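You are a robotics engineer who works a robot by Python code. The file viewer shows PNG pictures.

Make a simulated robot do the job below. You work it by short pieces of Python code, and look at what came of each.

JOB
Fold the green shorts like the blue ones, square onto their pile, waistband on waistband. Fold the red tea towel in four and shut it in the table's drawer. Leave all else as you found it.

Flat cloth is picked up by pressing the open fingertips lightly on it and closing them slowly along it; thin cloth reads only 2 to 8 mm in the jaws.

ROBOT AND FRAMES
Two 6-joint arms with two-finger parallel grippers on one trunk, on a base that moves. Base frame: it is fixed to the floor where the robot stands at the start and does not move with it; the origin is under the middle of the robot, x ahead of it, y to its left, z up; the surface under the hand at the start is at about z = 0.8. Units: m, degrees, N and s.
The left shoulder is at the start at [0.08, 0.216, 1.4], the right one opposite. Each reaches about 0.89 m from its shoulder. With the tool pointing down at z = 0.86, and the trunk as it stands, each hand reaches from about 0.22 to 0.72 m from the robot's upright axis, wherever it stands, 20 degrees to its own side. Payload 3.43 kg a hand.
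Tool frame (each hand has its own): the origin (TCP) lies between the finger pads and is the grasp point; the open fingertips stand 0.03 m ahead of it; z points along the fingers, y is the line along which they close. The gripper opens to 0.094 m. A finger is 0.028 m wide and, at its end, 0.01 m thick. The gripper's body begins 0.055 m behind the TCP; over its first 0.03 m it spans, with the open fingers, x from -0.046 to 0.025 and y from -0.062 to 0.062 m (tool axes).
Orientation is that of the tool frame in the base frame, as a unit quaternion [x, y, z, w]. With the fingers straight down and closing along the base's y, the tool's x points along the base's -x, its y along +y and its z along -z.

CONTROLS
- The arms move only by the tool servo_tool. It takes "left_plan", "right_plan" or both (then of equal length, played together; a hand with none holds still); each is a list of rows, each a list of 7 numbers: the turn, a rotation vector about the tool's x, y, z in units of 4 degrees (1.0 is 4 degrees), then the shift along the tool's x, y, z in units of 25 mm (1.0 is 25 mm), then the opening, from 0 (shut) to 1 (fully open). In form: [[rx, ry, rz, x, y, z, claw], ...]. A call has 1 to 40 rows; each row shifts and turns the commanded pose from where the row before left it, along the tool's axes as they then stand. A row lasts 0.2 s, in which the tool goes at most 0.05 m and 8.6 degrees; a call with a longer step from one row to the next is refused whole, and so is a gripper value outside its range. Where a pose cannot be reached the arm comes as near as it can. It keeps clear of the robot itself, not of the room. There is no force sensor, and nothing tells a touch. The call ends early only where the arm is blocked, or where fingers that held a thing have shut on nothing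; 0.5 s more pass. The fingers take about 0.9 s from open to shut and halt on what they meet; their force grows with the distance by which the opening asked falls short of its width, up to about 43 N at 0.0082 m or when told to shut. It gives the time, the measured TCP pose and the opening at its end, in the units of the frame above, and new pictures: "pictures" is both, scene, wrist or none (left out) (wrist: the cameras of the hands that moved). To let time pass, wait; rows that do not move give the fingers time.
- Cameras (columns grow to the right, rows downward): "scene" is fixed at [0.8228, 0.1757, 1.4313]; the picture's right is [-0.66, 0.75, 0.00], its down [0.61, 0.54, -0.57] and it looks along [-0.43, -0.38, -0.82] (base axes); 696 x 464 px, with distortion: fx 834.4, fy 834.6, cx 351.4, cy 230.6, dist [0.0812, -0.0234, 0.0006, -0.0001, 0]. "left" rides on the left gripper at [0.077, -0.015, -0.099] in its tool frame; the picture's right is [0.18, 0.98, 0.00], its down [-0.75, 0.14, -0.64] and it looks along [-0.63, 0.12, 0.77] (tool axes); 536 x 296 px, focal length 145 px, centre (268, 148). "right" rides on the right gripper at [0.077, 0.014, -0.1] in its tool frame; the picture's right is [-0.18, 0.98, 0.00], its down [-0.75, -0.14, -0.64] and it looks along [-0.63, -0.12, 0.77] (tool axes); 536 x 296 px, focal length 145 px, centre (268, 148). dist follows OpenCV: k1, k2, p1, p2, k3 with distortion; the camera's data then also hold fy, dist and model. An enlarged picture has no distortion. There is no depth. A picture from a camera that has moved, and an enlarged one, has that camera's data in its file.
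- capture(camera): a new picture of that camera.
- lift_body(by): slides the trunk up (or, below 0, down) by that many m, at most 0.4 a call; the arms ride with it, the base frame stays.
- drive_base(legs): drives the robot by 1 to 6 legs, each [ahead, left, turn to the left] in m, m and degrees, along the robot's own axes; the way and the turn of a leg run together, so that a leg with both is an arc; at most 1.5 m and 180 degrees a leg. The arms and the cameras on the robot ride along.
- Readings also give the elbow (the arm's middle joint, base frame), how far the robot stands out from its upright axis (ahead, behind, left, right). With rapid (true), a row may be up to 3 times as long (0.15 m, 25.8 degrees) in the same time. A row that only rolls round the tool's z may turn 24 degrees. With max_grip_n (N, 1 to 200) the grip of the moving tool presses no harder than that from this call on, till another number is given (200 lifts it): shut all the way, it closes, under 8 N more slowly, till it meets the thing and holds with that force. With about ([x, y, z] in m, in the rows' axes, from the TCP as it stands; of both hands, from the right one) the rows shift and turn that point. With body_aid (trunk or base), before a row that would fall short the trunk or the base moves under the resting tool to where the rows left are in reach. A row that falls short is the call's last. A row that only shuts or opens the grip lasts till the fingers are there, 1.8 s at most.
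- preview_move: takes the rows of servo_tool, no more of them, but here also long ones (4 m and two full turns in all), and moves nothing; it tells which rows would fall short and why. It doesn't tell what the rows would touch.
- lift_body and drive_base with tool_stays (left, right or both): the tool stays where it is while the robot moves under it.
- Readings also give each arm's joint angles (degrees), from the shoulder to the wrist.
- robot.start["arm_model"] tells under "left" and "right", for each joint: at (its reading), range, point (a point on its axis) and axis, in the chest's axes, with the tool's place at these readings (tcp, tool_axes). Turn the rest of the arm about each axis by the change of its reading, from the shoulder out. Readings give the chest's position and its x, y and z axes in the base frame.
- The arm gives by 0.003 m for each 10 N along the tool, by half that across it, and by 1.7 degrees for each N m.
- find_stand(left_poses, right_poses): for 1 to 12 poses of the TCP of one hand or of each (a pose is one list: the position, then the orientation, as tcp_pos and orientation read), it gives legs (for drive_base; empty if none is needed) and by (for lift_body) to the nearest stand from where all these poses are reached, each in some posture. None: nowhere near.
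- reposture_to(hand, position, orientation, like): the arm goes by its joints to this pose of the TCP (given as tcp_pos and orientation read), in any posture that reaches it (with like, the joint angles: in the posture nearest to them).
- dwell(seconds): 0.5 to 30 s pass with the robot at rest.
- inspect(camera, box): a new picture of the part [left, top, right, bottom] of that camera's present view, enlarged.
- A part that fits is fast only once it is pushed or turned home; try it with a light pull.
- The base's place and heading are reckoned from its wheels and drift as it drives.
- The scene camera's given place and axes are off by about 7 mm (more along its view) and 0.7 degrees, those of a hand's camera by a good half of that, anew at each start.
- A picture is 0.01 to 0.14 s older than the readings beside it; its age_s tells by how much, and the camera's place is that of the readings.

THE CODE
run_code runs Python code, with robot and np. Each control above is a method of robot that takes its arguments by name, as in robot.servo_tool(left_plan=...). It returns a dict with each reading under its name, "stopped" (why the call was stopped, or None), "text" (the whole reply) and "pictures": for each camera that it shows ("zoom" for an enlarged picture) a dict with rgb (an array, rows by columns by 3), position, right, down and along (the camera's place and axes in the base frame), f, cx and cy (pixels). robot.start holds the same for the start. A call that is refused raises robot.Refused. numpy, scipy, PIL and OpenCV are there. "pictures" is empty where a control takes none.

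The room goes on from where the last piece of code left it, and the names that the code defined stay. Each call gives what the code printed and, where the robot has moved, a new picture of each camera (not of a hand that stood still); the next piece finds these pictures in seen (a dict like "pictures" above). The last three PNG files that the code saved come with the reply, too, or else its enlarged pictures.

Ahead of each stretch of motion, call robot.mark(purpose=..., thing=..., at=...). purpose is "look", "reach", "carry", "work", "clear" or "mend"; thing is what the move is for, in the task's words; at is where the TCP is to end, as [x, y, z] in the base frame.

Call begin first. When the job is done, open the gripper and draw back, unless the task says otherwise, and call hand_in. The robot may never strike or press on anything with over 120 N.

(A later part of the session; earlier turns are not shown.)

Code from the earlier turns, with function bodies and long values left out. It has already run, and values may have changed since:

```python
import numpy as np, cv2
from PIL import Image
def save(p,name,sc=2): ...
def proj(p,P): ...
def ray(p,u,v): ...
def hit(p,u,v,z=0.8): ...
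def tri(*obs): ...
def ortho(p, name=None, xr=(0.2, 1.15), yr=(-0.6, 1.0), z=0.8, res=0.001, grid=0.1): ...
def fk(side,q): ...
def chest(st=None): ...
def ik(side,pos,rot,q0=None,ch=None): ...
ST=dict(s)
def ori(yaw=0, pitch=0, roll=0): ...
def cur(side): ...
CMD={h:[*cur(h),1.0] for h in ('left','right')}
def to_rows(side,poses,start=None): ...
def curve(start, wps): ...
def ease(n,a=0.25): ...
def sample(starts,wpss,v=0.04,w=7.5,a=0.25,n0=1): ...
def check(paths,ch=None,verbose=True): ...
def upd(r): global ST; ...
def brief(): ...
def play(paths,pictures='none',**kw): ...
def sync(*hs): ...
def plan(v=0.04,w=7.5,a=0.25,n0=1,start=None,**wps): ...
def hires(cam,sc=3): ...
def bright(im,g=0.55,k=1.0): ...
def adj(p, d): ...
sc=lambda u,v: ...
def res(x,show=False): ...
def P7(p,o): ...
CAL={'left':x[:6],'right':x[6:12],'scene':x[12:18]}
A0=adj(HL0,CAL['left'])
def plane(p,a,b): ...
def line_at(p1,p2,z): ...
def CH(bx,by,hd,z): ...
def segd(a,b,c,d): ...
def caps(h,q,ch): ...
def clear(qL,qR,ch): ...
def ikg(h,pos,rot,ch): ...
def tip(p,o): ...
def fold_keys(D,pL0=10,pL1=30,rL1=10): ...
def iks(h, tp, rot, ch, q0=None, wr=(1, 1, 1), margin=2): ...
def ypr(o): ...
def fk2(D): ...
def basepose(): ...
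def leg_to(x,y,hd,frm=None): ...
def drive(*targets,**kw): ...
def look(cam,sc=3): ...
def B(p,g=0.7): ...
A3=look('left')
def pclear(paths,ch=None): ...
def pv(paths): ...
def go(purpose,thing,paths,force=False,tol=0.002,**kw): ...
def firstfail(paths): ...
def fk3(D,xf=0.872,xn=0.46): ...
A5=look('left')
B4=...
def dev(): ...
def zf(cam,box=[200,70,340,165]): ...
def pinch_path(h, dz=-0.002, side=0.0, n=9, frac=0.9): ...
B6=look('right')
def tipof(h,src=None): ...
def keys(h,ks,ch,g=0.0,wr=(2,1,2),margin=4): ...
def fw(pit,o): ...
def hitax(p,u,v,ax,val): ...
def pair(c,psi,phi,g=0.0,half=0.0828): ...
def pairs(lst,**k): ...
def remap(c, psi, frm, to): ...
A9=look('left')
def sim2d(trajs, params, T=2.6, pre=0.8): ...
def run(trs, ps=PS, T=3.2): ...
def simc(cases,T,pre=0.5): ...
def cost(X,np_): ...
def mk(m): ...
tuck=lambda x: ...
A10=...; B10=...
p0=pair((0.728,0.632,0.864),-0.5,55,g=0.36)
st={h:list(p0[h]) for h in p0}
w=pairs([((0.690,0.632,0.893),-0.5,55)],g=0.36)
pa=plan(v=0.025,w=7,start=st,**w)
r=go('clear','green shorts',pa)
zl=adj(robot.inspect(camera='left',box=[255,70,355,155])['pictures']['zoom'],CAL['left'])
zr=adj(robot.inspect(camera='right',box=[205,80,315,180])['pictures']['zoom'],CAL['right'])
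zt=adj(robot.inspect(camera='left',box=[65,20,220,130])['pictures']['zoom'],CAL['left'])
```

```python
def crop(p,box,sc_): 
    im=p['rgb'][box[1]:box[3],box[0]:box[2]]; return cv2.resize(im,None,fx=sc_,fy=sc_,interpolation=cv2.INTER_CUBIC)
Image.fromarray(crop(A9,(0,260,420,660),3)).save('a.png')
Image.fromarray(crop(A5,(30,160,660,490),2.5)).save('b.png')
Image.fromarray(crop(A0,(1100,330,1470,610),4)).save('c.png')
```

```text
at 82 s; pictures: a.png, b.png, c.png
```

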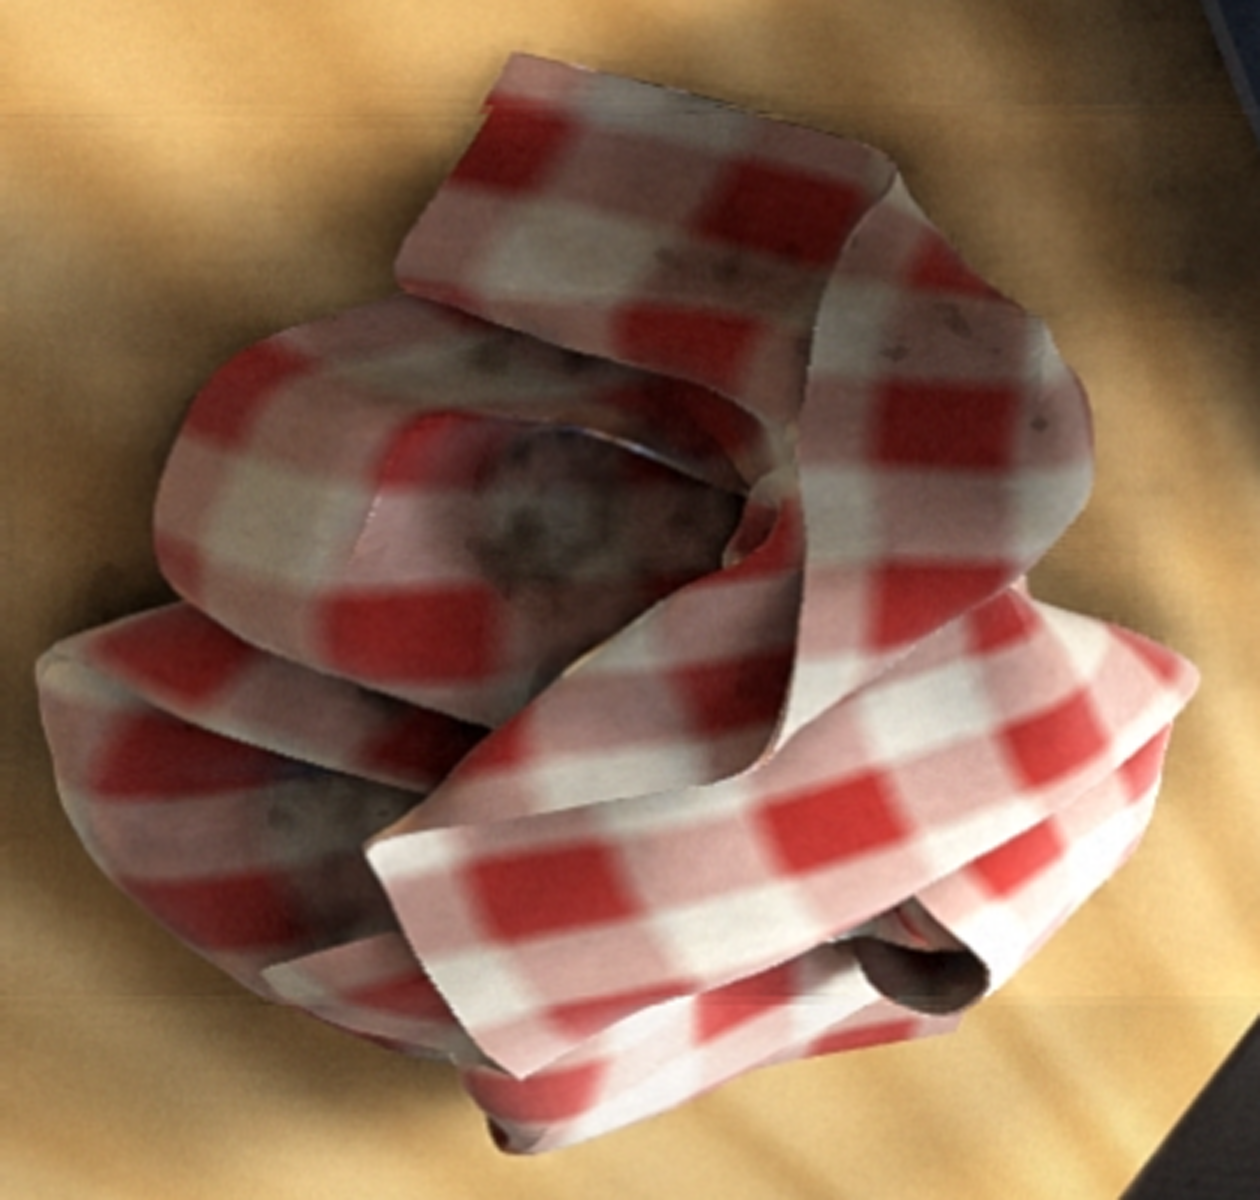

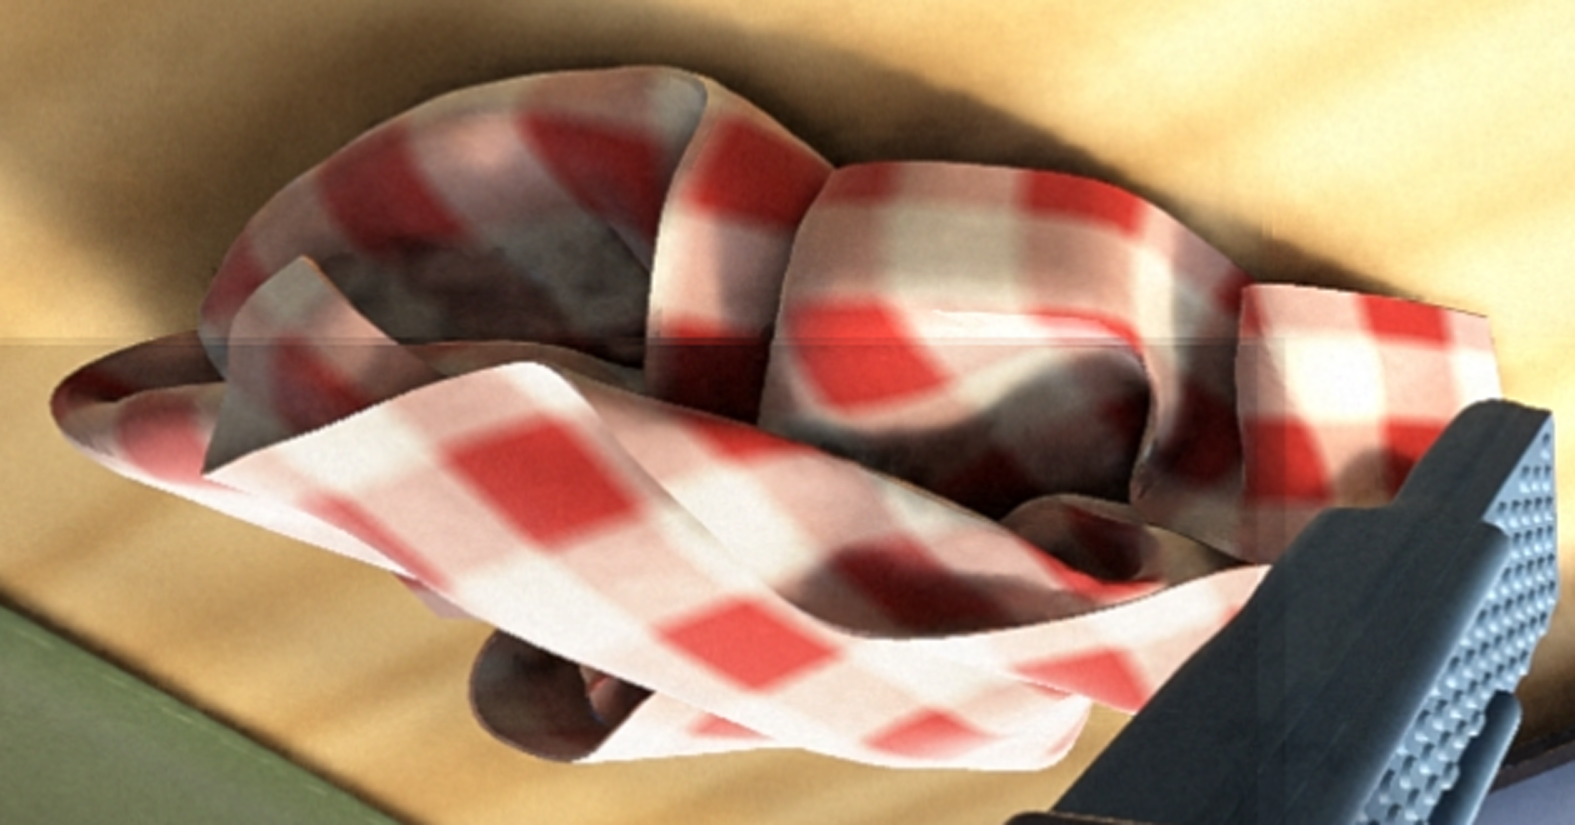

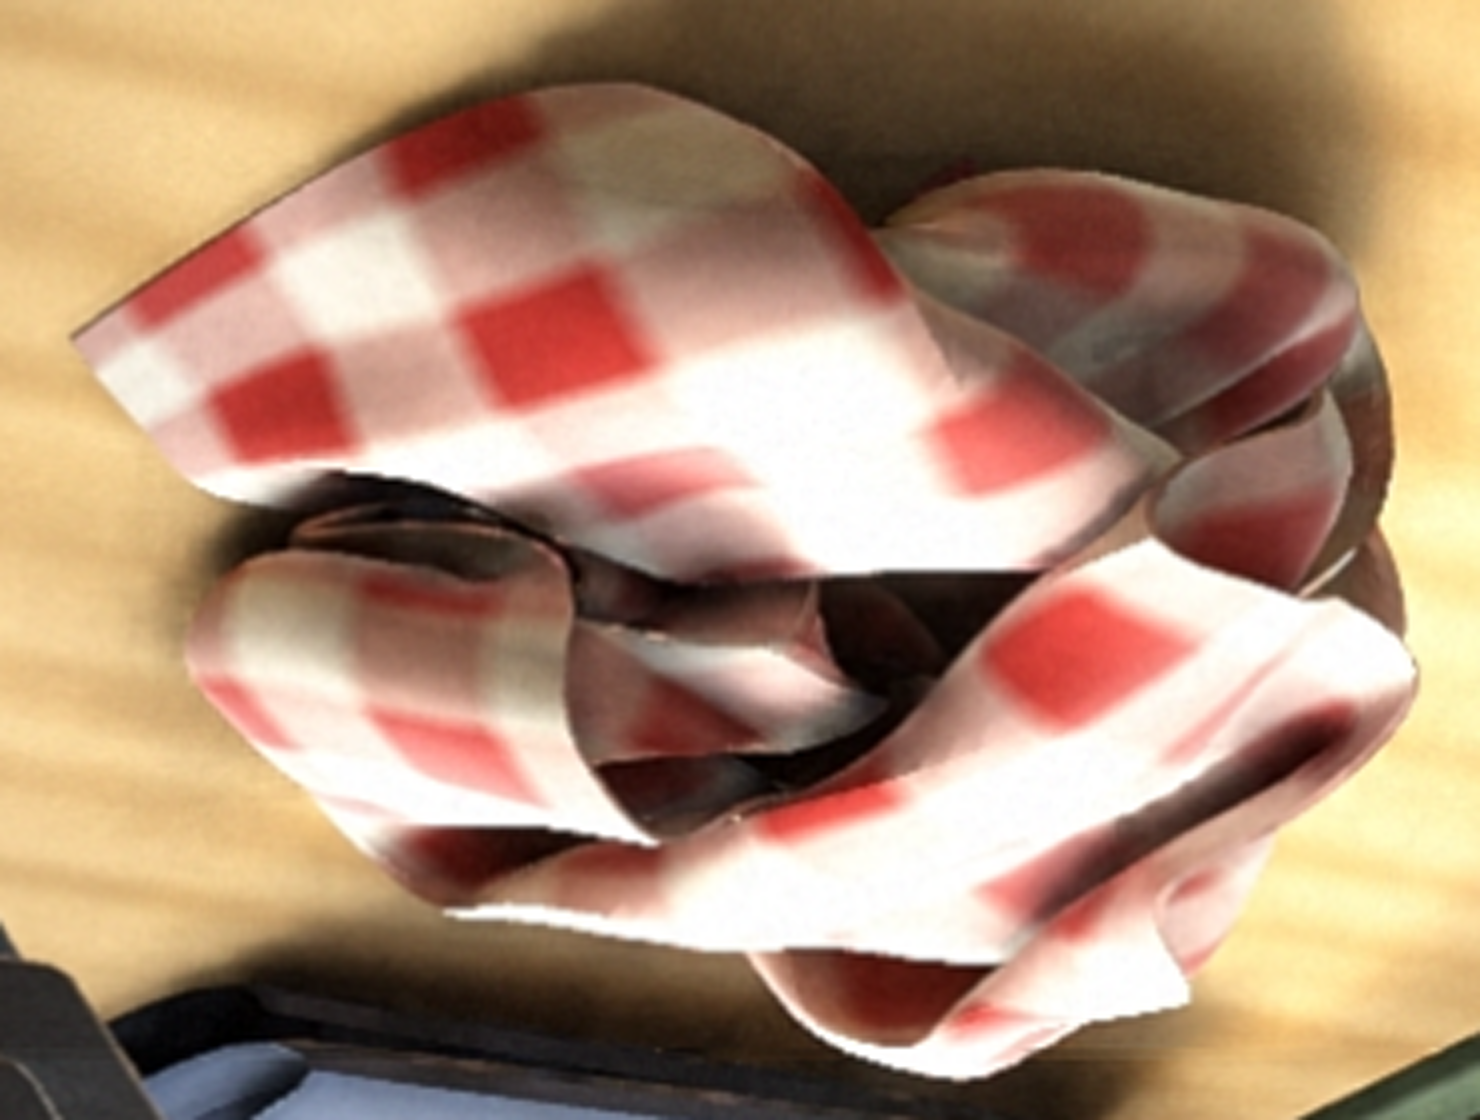

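```python
Image.fromarray(crop(B4,(1050,190,1608,600),2.6)).save('a.png')
zr=adj(robot.inspect(camera='right',box=[275,0,415,120])['pictures']['zoom'],CAL['right']); save(zr,'b.png',3)
Image.fromarray(crop(A3,(20,0,800,320),2)).save('c.png')
```

```text
at 82 s; pictures: a.png, b.png, c.png
```

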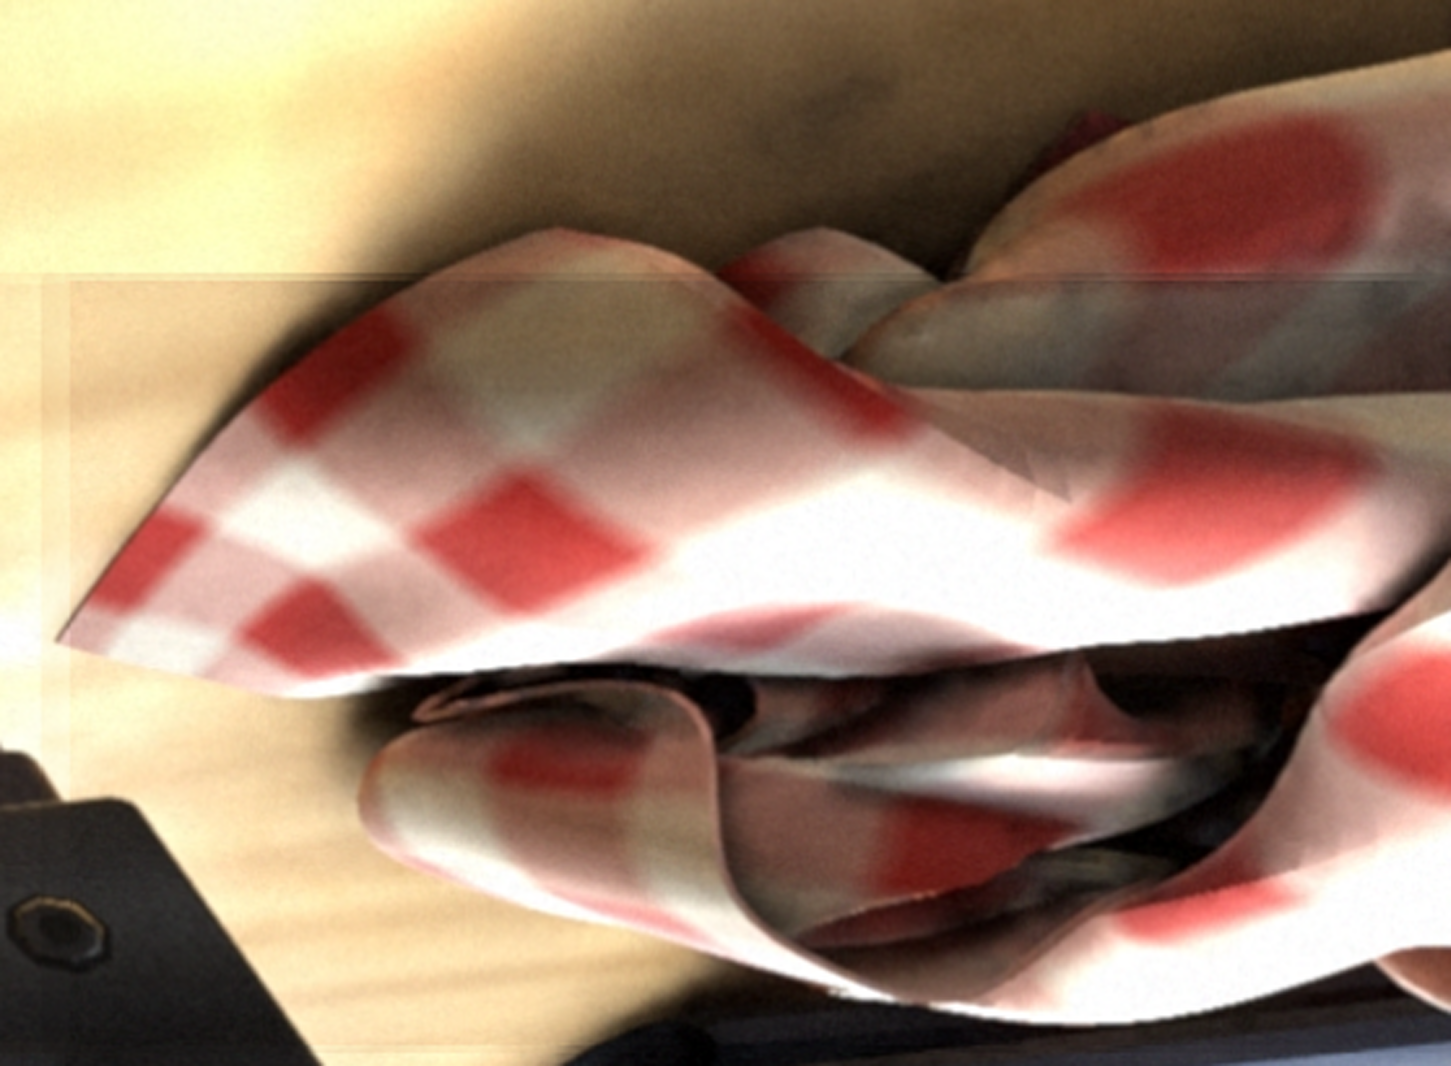

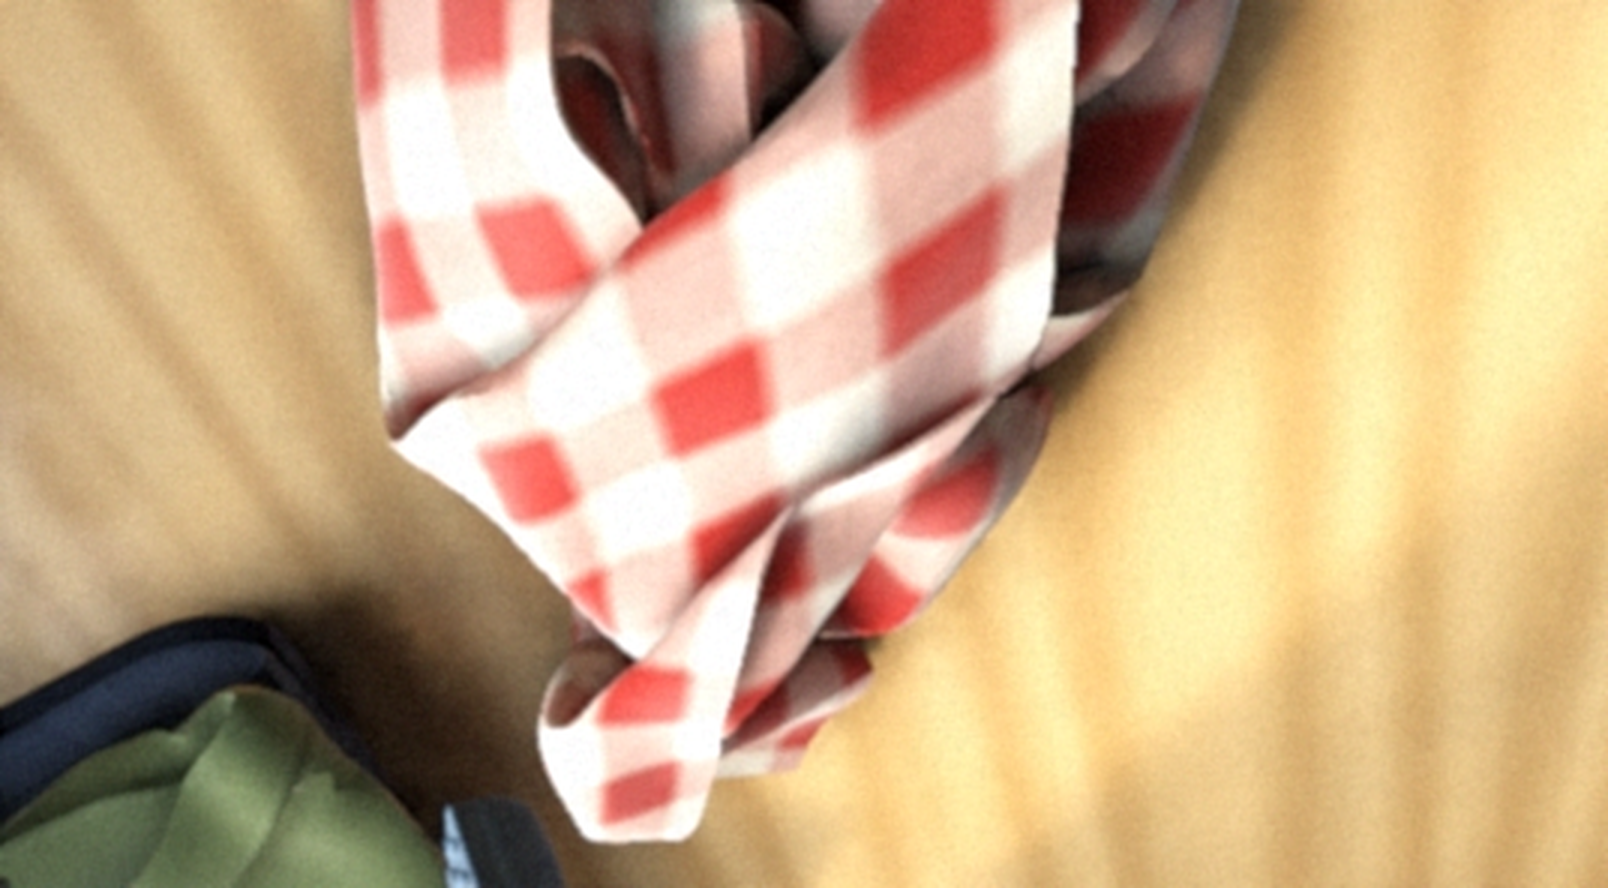

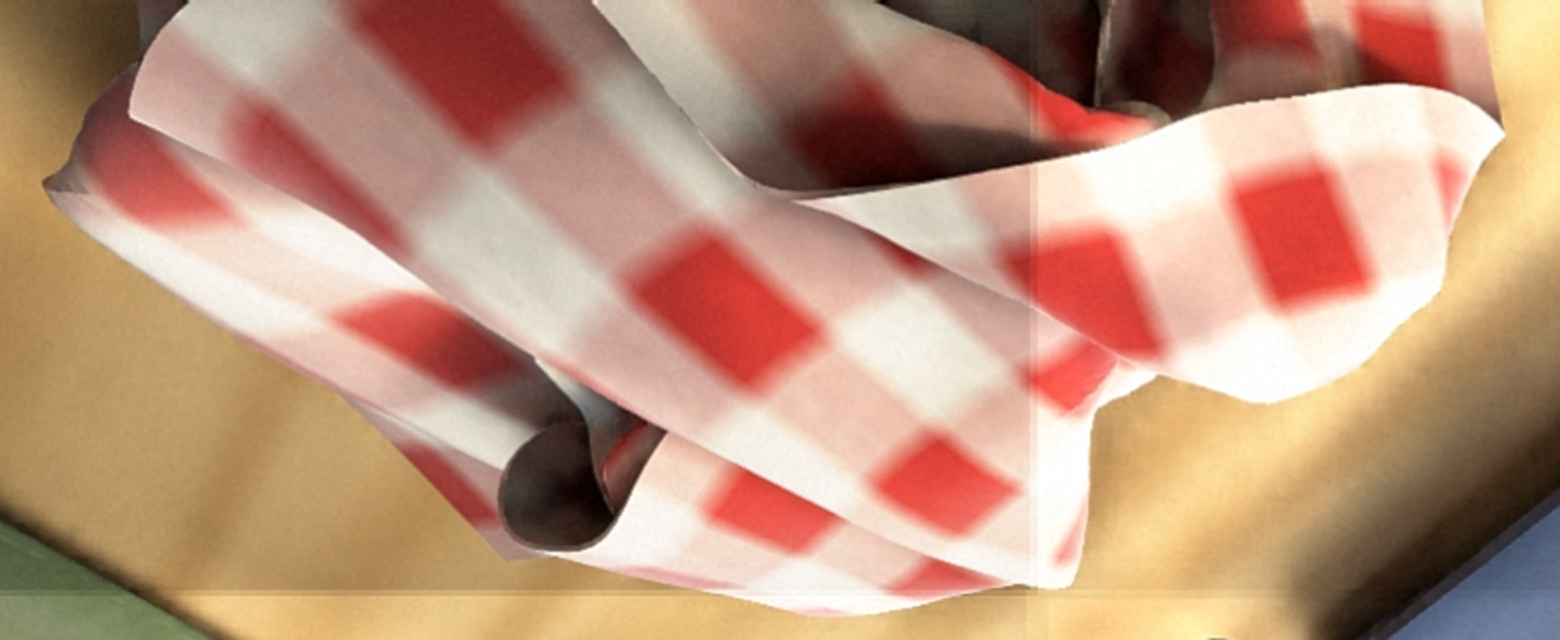

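```python
print('C1',tri((A0,1117.5,414.5),(B4,1072.3,436),(A3,275,280)),hit(zt,622/3,765/3,0.803))
print('C1 R edge',hit(A0,1100+250/4,330+222/4,0.803),hit(B4,1050+165/2.6,190+500/2.6,0.803),'W edge',tri((A0,1100+190/4,330+485/4),(B4,1050+280/2.6,190+698/2.6)))
print('C1 inner red',tri((A0,1100+280/4,330+405/4),(B4,1050+320/2.6,190+630/2.6)),tri((A0,1100+555/4,330+335/4),(B4,1050+525/2.6,190+540/2.6)))
print('C2',tri((zt,1210/3,103/3),(A9,515/3,260+55/3),(A5,30+1490/2.5,160+315/2.5)),tri((zt,1210/3,103/3),(zr,795/3,770/3)))
print('C2 R end',tri((zt,980/3,150/3),(A9,397/3,260+268/3),(zr,870/3,665/3)))
print('C2 W end',tri((zt,1330/3,350/3),(A9,895/3,260+165/3),(zr,695/3,838/3)))
print('C2 red',tri((zt,1225/3,305/3),(A9,780/3,260+215/3),(A5,30+1420/2.5,160+450/2.5)),hit(zt,1210/3,103/3,0.803))
ortho(A9,'a.png',xr=(0.42,0.72),yr=(0.3,0.75),z=0.808,res=0.0004,grid=0.05)
ortho(B6,'b.png',xr=(0.42,0.72),yr=(0.3,0.6),z=0.803,res=0.0004,grid=0.05)
```

```text
C1 (array([0.5367, 0.3415, 0.8048]), [np.float64(0.003142930728852489), np.float64(0.0015565193989184774), np.float64(0.0021538316322491386)]) [0.5325 0.3432 0.803 ]
C1 R edge [0.5147 0.3582 0.803 ] [0.5103 0.3545 0.803 ] W edge (array([0.5655, 0.3852, 0.8021]), [np.float64(0.002211306614972571), np.float64(0.002211306614972253)])
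C1 inner red (array([0.5439, 0.3836, 0.8067]), [np.float64(0.001503186754370575), np.float64(0.0015031867543704237)]) (array([0.5118, 0.3898, 0.8279]), [np.float64(0.0017195926926860173), np.float64(0.0017195926926857961)])
C2 (array([0.5869, 0.6471, 0.8196]), [np.float64(0.0007036540942328704), np.float64(0.002545218433392043), np.float64(0.0022376945912873916)]) (array([0.5901, 0.639 , 0.8024]), [np.float64(0.003037515485533955), np.float64(0.0030375154855337714)])
C2 R end (array([0.5592, 0.6076, 0.814 ]), [np.float64(0.003011732572216391), np.float64(0.004687577151463906), np.float64(0.0055237178498170674)])
C2 W end (array([0.6245, 0.6251, 0.8288]), [np.float64(0.0017900343954239373), np.float64(0.0022220154900995594), np.float64(0.0016979145395420669)])
C2 red (array([0.6048, 0.6132, 0.8216]), [np.float64(0.0005047275654109128), np.float64(0.0026259223210525666), np.float64(0.002143969069080717)]) [0.5871 0.6395 0.803 ]
at 82 s; pictures: a.png, b.png
```

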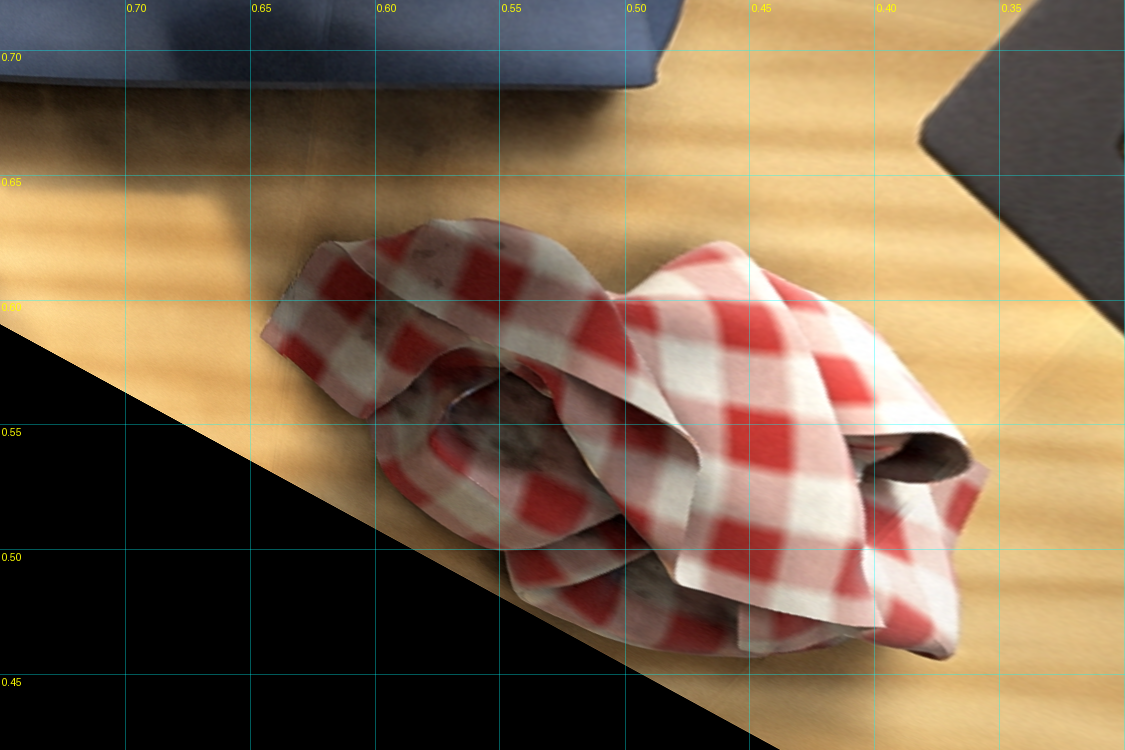

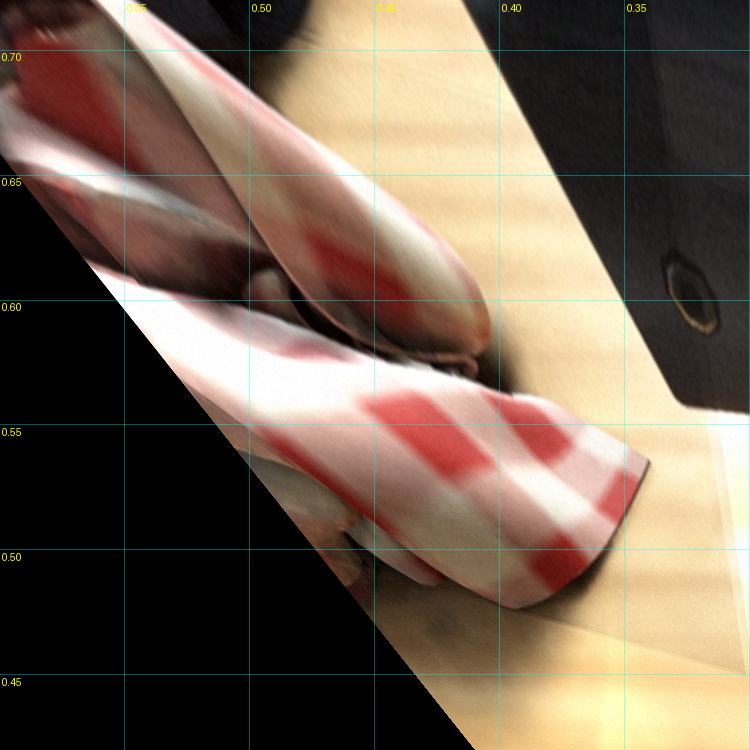

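```python
oL=ori(8); oR=ori(12)
pa=plan(v=0.03,w=8,left=[(tip((0.61,0.65,0.93),ori(-12,3)),ori(-12,3),0.45),(tip((0.592,0.62,0.872),oL),oL,0.38)],
        right=[(tip((0.56,0.385,0.92),ori(25,5)),ori(25,5),0.45),(tip((0.528,0.365,0.868),oR),oR,0.38)])
r=go('reach','red tea towel',pa)
if r:
    A12=look('left'); B12=look('right')
    Image.fromarray(crop(A12,(350,0,1150,500),2)).save('a.png'); Image.fromarray(crop(B12,(500,0,1300,500),2)).save('b.png')
```

```text
left 11 rows err 0.0000 at 2 qmin [  -7.    9.   97.   -0. -112.  -67.] qmax [   8.   19.  108.   14. -106.    3.] elbow zmin 1.057 dq 9.0
right 11 rows err 0.0000 at 2 qmin [ -29.   -5.  111.   -5. -114.  -19.] qmax [ -27.   14.  116.    0. -107.   27.] elbow zmin 1.046 dq 6.0
clearance min 0.129 at 10
preview: every row is in reach
left [0.592, 0.6198, 0.9026] [-0.069, 0.998, 0.002, 0.002] w 0.037 cmd [0.592 0.62  0.902] q [-7.3, 8.9, 0.0, 96.9, -0.2, -105.6, 2.9]
right [0.5283, 0.3637, 0.8982] [-0.104, 0.995, 0.001, -0.002] w 0.0355 cmd [0.528 0.365 0.898] q [-26.3, -4.5, 0.0, 111.6, 0.2, -107.2, 26.7]
base [0.1544, 0.3539, 12.4] chest [0.1528, 0.3557, 1.4095] out [0.53, 0.41, 0.36, 0.32] t 85.3
at 85 s; pictures: scene, right, left, a.png, b.png
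```

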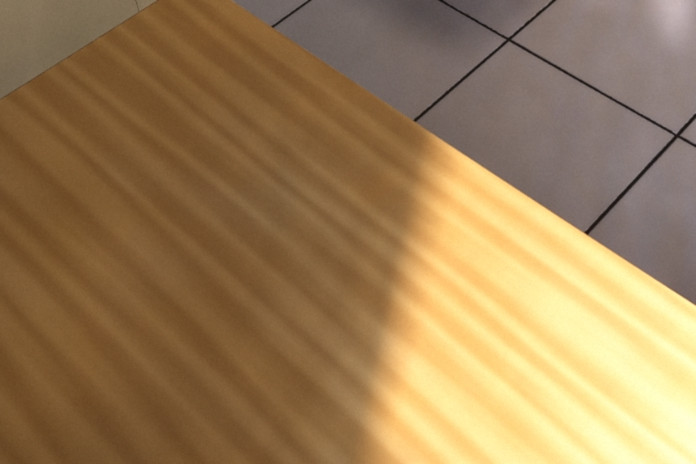

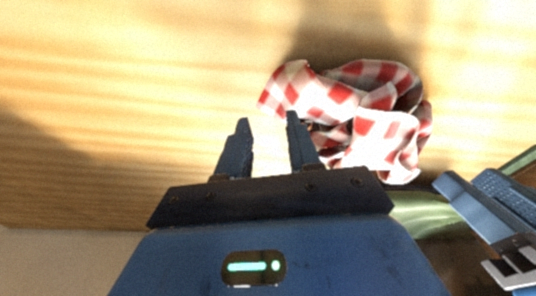

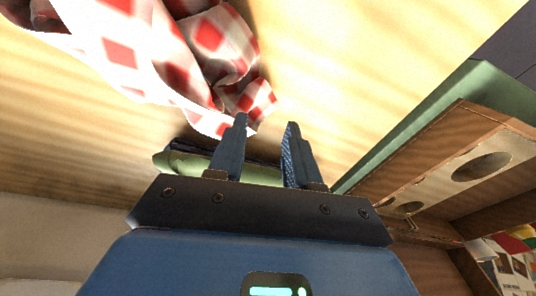

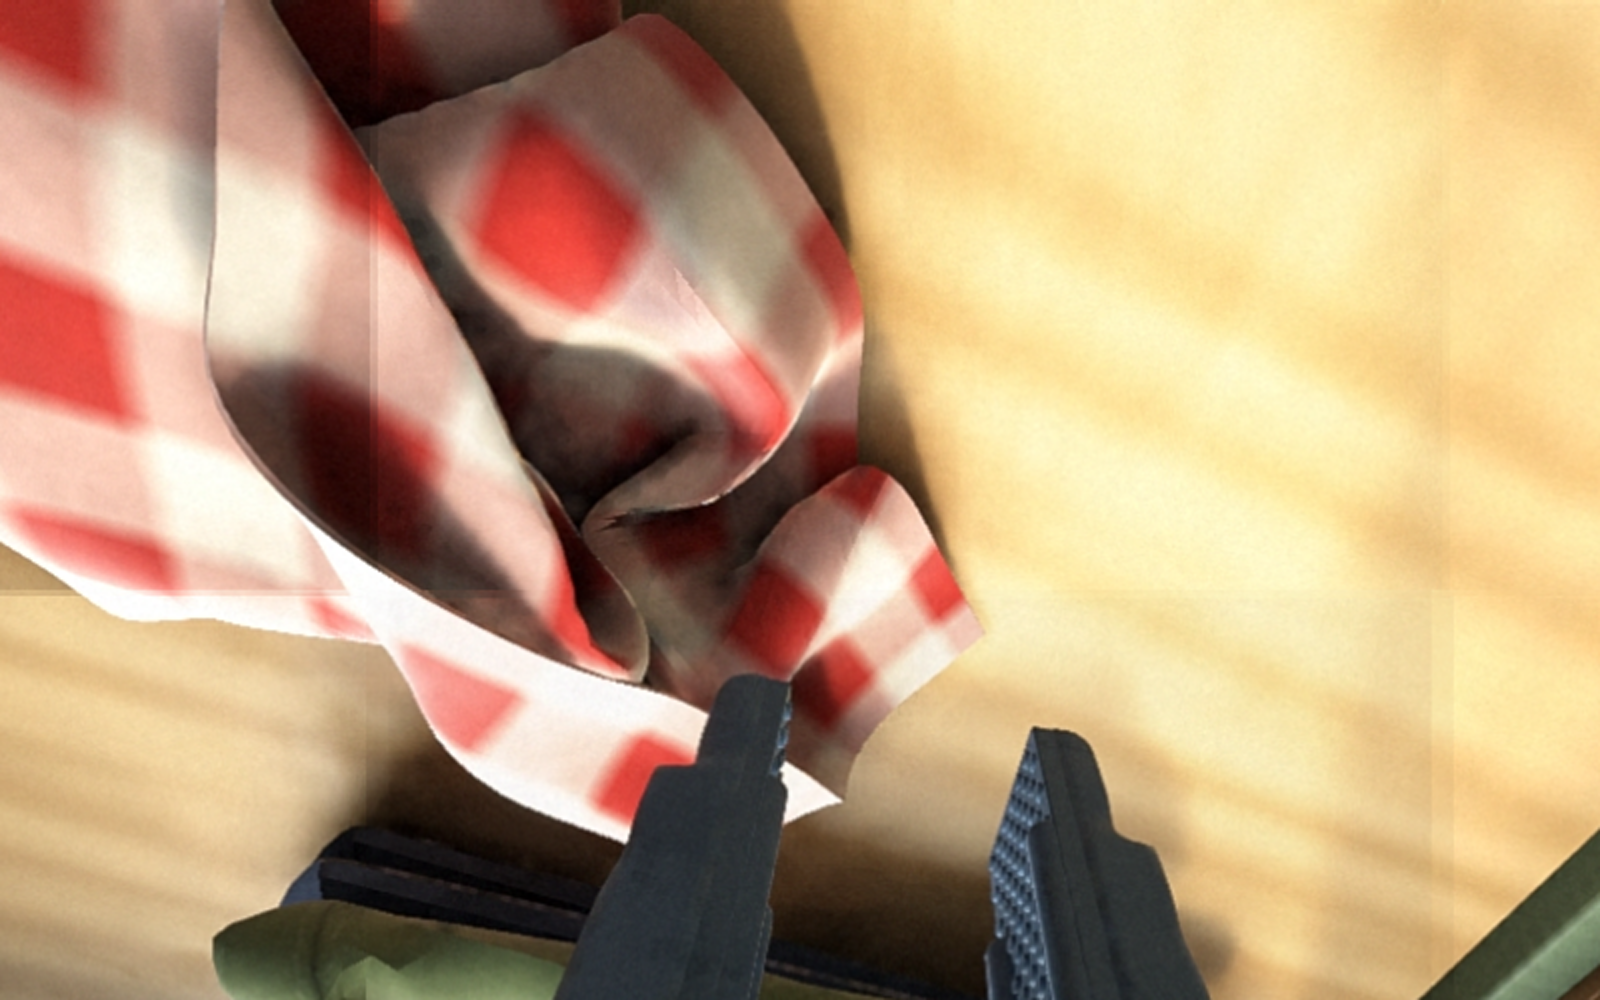

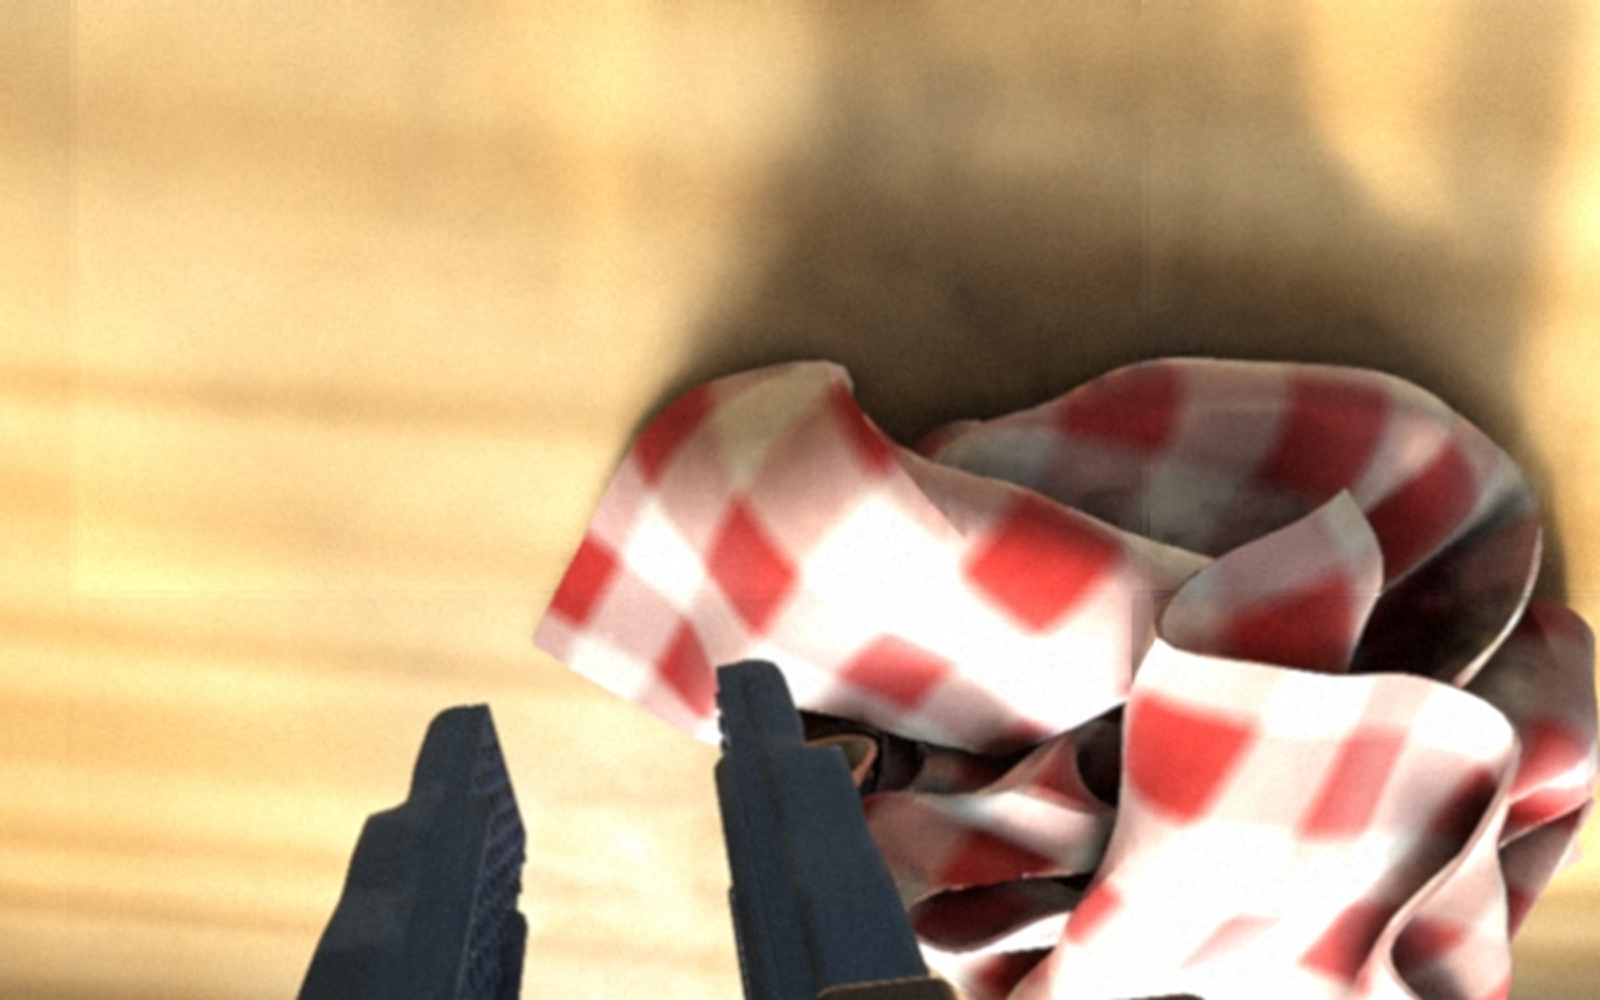

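```python
c2=hit(A12,350+986/2,633/2,0.802); c2r=hit(A12,350+940/2,550/2,0.803); c2w=hit(A12,350+885/2,720/2,0.802)
c1=hit(B12,500+531/2,640/2,0.802); c1r=hit(B12,500+590/2,527/2,0.802); c1w=hit(B12,500+690/2,732/2,0.802)
print(c2,c2r,c2w,tri((A12,350+986/2,633/2),(zt,1210/3,103/3)),'\n',c1,c1r,c1w,tri((B12,500+531/2,640/2),(zt,622/3,765/3)))
un=lambda v:v/np.linalg.norm(v)
def bis(c,a,b):
    d=un(un(a-c)+un(b-c)); d[2]=0; return un(d)
d2=bis(c2,c2r,c2w); d1=bis(c1,c1r,c1w); print(d1,d2)
```

```text
[0.5925 0.6369 0.802 ] [0.5775 0.6197 0.803 ] [0.6225 0.6212 0.802 ] (array([0.5896, 0.6378, 0.8027]), [np.float64(0.002818363823317663), np.float64(0.002818363823317814)]) 
 [0.5373 0.3415 0.802 ] [0.5108 0.3551 0.802 ] [0.5606 0.3816 0.802 ] (array([0.5343, 0.3425, 0.8039]), [np.float64(0.0021289663955653066), np.float64(0.002128966395565206)])
[-0.2806  0.9598  0.    ] [ 0.1841 -0.9829  0.    ]
at 85 s; pictures: none, as the robot has not moved
```

```python
oL=ori(9); oR=ori(15)
tL=c2+d2*0.028; tR=c1+d1*0.028; tL[2]=tR[2]=0.8005
pa=plan(v=0.015,a=0.4,left=[(tip(tL+[0,0.002,0.03],oL),oL,0.38),(tip(tL,oL),oL,0.38)],right=[(tip(tR+[0,-0.002,0.03],oR),oR,0.38),(tip(tR,oR),oR,0.38)])
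sv=dict(CMD)
for h,sd_ in(('left',-1),('right',1)):
    CMD[h]=list(pa[h][-1]); pa[h]+=pinch_path(h,dz=-0.0022,side=sd_,n=6,frac=0.5)
CMD.update(sv)
r=go('reach','red tea towel',pa); dev()
if r: save(zf('left'),'a.png',2); save(zf('right'),'b.png',2)
```

```text
left 17 rows err 0.0000 at 7 qmin [ -10.    9.   83.   -0. -105.    3.] qmax [ -7.   9.  96.  -0. -92.   6.] elbow zmin 1.058 dq 3.0
right 17 rows err 0.0000 at 15 qmin [ -28.   -5.   99.    0. -106.   24.] qmax [-27.  -4. 111.   0. -94.  27.] elbow zmin 1.045 dq 2.0
clearance min 0.107 at 15
preview: every row is in reach
left [0.5994, 0.6027, 0.8318] [-0.078, 0.997, 0.001, 0.003] w 0.0025 cmd [0.5989 0.602  0.8283] q [-9.7, 9.4, 0.0, 83.4, -0.2, -92.4, 6.3]
right [0.527, 0.3737, 0.8313] [-0.129, 0.992, 0.0, 0.003] w 0.0022 cmd [0.5275 0.3756 0.8283] q [-27.9, -4.6, 0.0, 99.5, -0.1, -94.7, 25.4]
base [0.1544, 0.3539, 12.4] chest [0.1514, 0.3552, 1.4096] out [0.54, 0.41, 0.36, 0.32] t 92.0
left meas-cmd mm [0.5 0.7 3.5] rot [ 0.1 -0.3 -0.1] w 0.0025
right meas-cmd mm [-0.5 -1.9  3. ] rot [ 0.  -0.3 -0.2] w 0.0022
at 92 s; pictures: scene, right, left, a.png, b.png
```

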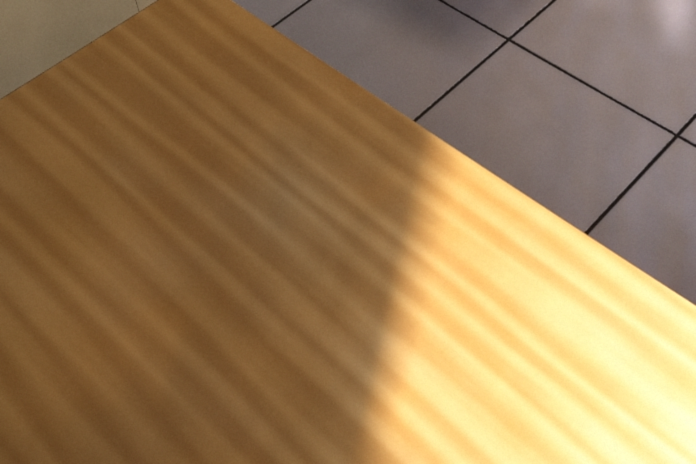

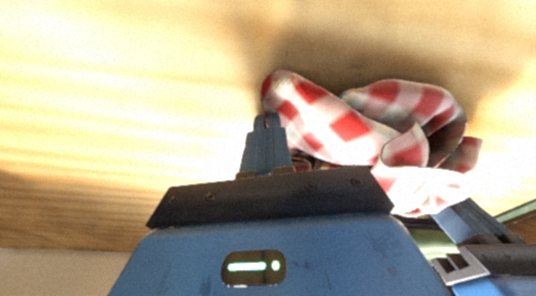

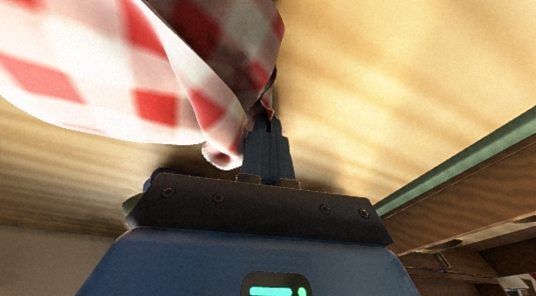

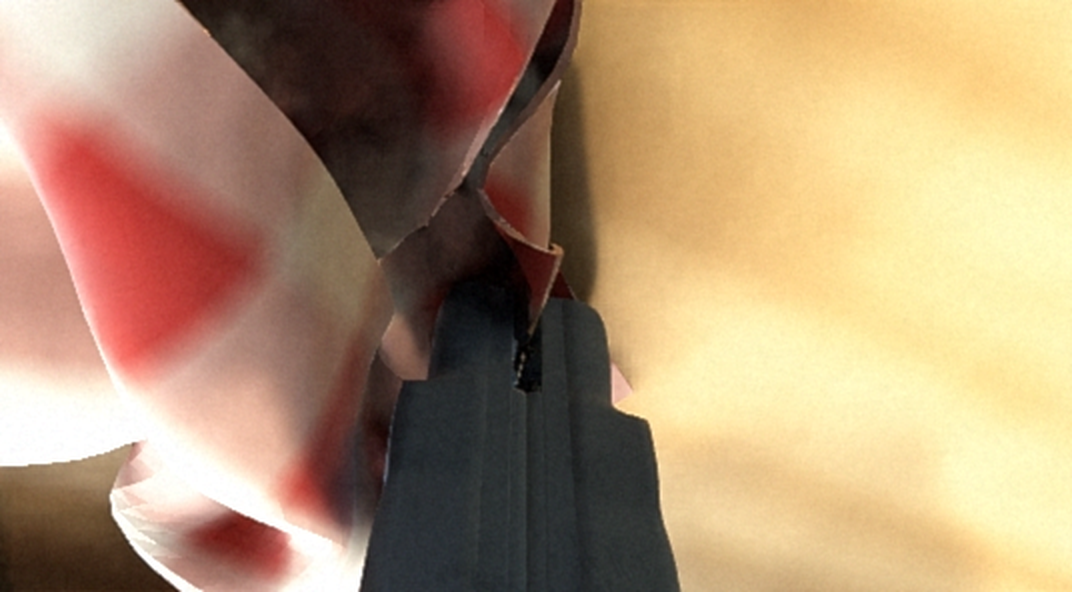

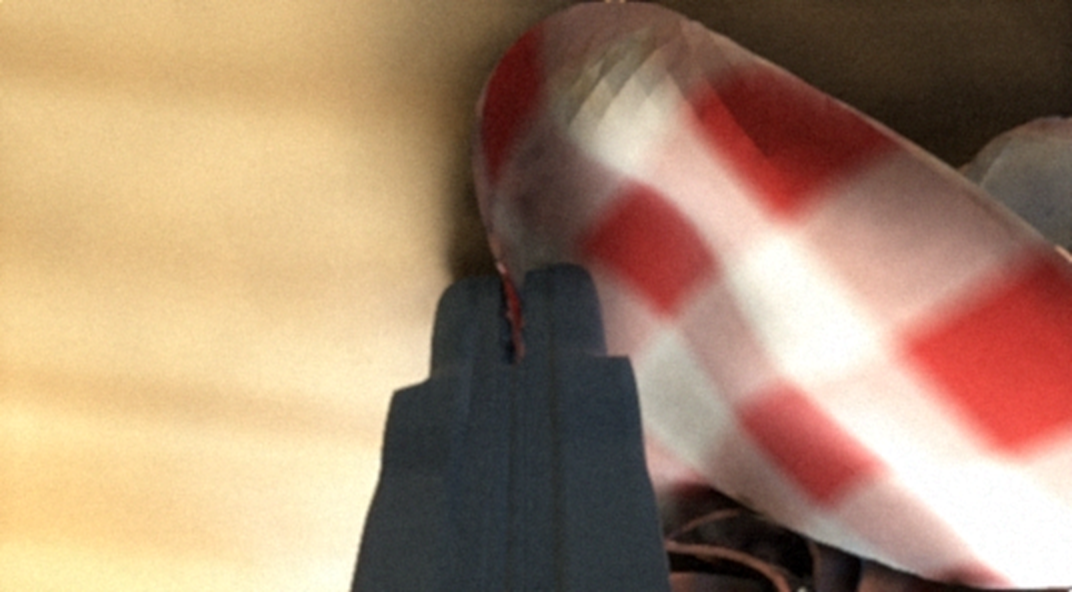

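```python
pa=plan(v=0.03,w=5,a=0.3,left=[(tip((0.59,0.60,0.90),ori(9,2)),ori(9,2),0),(tip((0.61,0.53,1.02),ori(8,20)),ori(8,20),0),(tip((0.68,0.44,1.13),ori(6,28)),ori(6,28),0)],
   right=[(tip((0.54,0.36,0.90),ori(13,5)),ori(13,5),0),(tip((0.61,0.26,1.02),ori(10,28)),ori(10,28),0),(tip((0.72,0.15,1.13),ori(8,32)),ori(8,32),0)])
r=go('carry','red tea towel',pa); dev()
if r:
    A12=look('left'); B12=look('right'); save(A12,'a.png',1); save(B12,'b.png',1)
```

```text
left 22 rows err 0.0090 at 18 qmin [ -34.    7.   84.  -14. -115.    6.] qmax [-10.  26. 124.  -0. -94.  18.] elbow zmin 1.055 dq 4.0
right 22 rows err 0.0100 at 21 qmin [ -28.  -10.  100.   -6. -115.   -8.] qmax [ 18.  14. 142.   8. -96.  26.] elbow zmin 1.046 dq 5.0
clearance min 0.106 at 1
preview: left hand would fall short: row 15, 16, 18 (row 15: joint 5 at its end (1 is at the shoulder); short by 0.012 m and 0.0 degrees; the last pose is in reach with the trunk moved by 0.05 m; with body_aid the robot looks for a place from which the rows are in reach)
right hand would fall short: row 18, 20 (row 18: joint 5 at its end (1 is at the shoulder); short by 0.011 m and 0.0 degrees; the last pose is in reach with the trunk moved by 0.05 m; with body_aid the robot looks for a place from which the rows are in reach)
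NOT RUN
left meas-cmd mm [0.5 0.7 3.5] rot [ 0.1 -0.3 -0.1] w 0.0025
right meas-cmd mm [-0.5 -1.9  3. ] rot [ 0.  -0.3 -0.2] w 0.0022
at 92 s; pictures: scene
```

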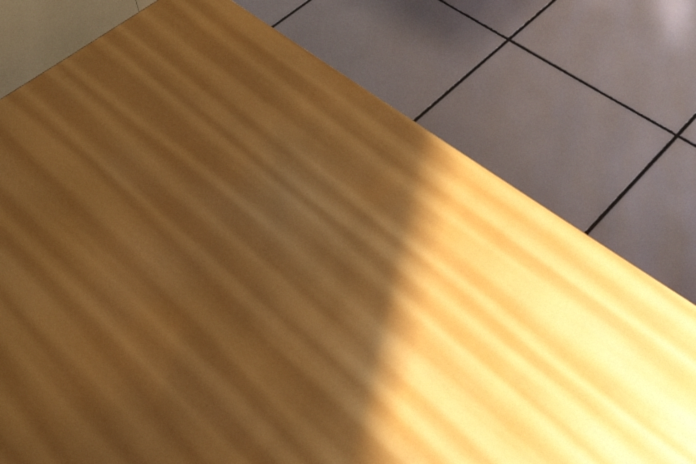

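```python
robot.mark(purpose='carry',thing='red tea towel',at=[0.59,0.07,0.92])
r=robot.lift_body(by=0.09); upd(r); sync()
for h in CMD: CMD[h][2]=0
print(ST['left_gripper_width'],ST['right_gripper_width'])
r=drive((0.10,-0.08,0)); brief()
```

```text
0.0025 0.0022
legs [[ -0.1    -0.428 -12.316]]
left [0.5884, 0.0668, 0.9197] [0.025, 1.0, 0.003, 0.002] w 0.0025 cmd [0.5884 0.0668 0.9197] q [-9.8, 9.4, 0.0, 83.0, -0.1, -92.3, 6.5]
right [0.4717, -0.1414, 0.9187] [-0.027, 1.0, 0.001, -0.001] w 0.0022 cmd [ 0.4717 -0.1414  0.9187] q [-27.9, -4.4, 0.0, 98.9, 0.1, -94.7, 25.2]
base [0.0978, -0.0776, 0.4] chest [0.1004, -0.084, 1.4993] out [0.54, 0.4, 0.34, 0.37] t 96.8
at 97 s; pictures: scene, right, left
```

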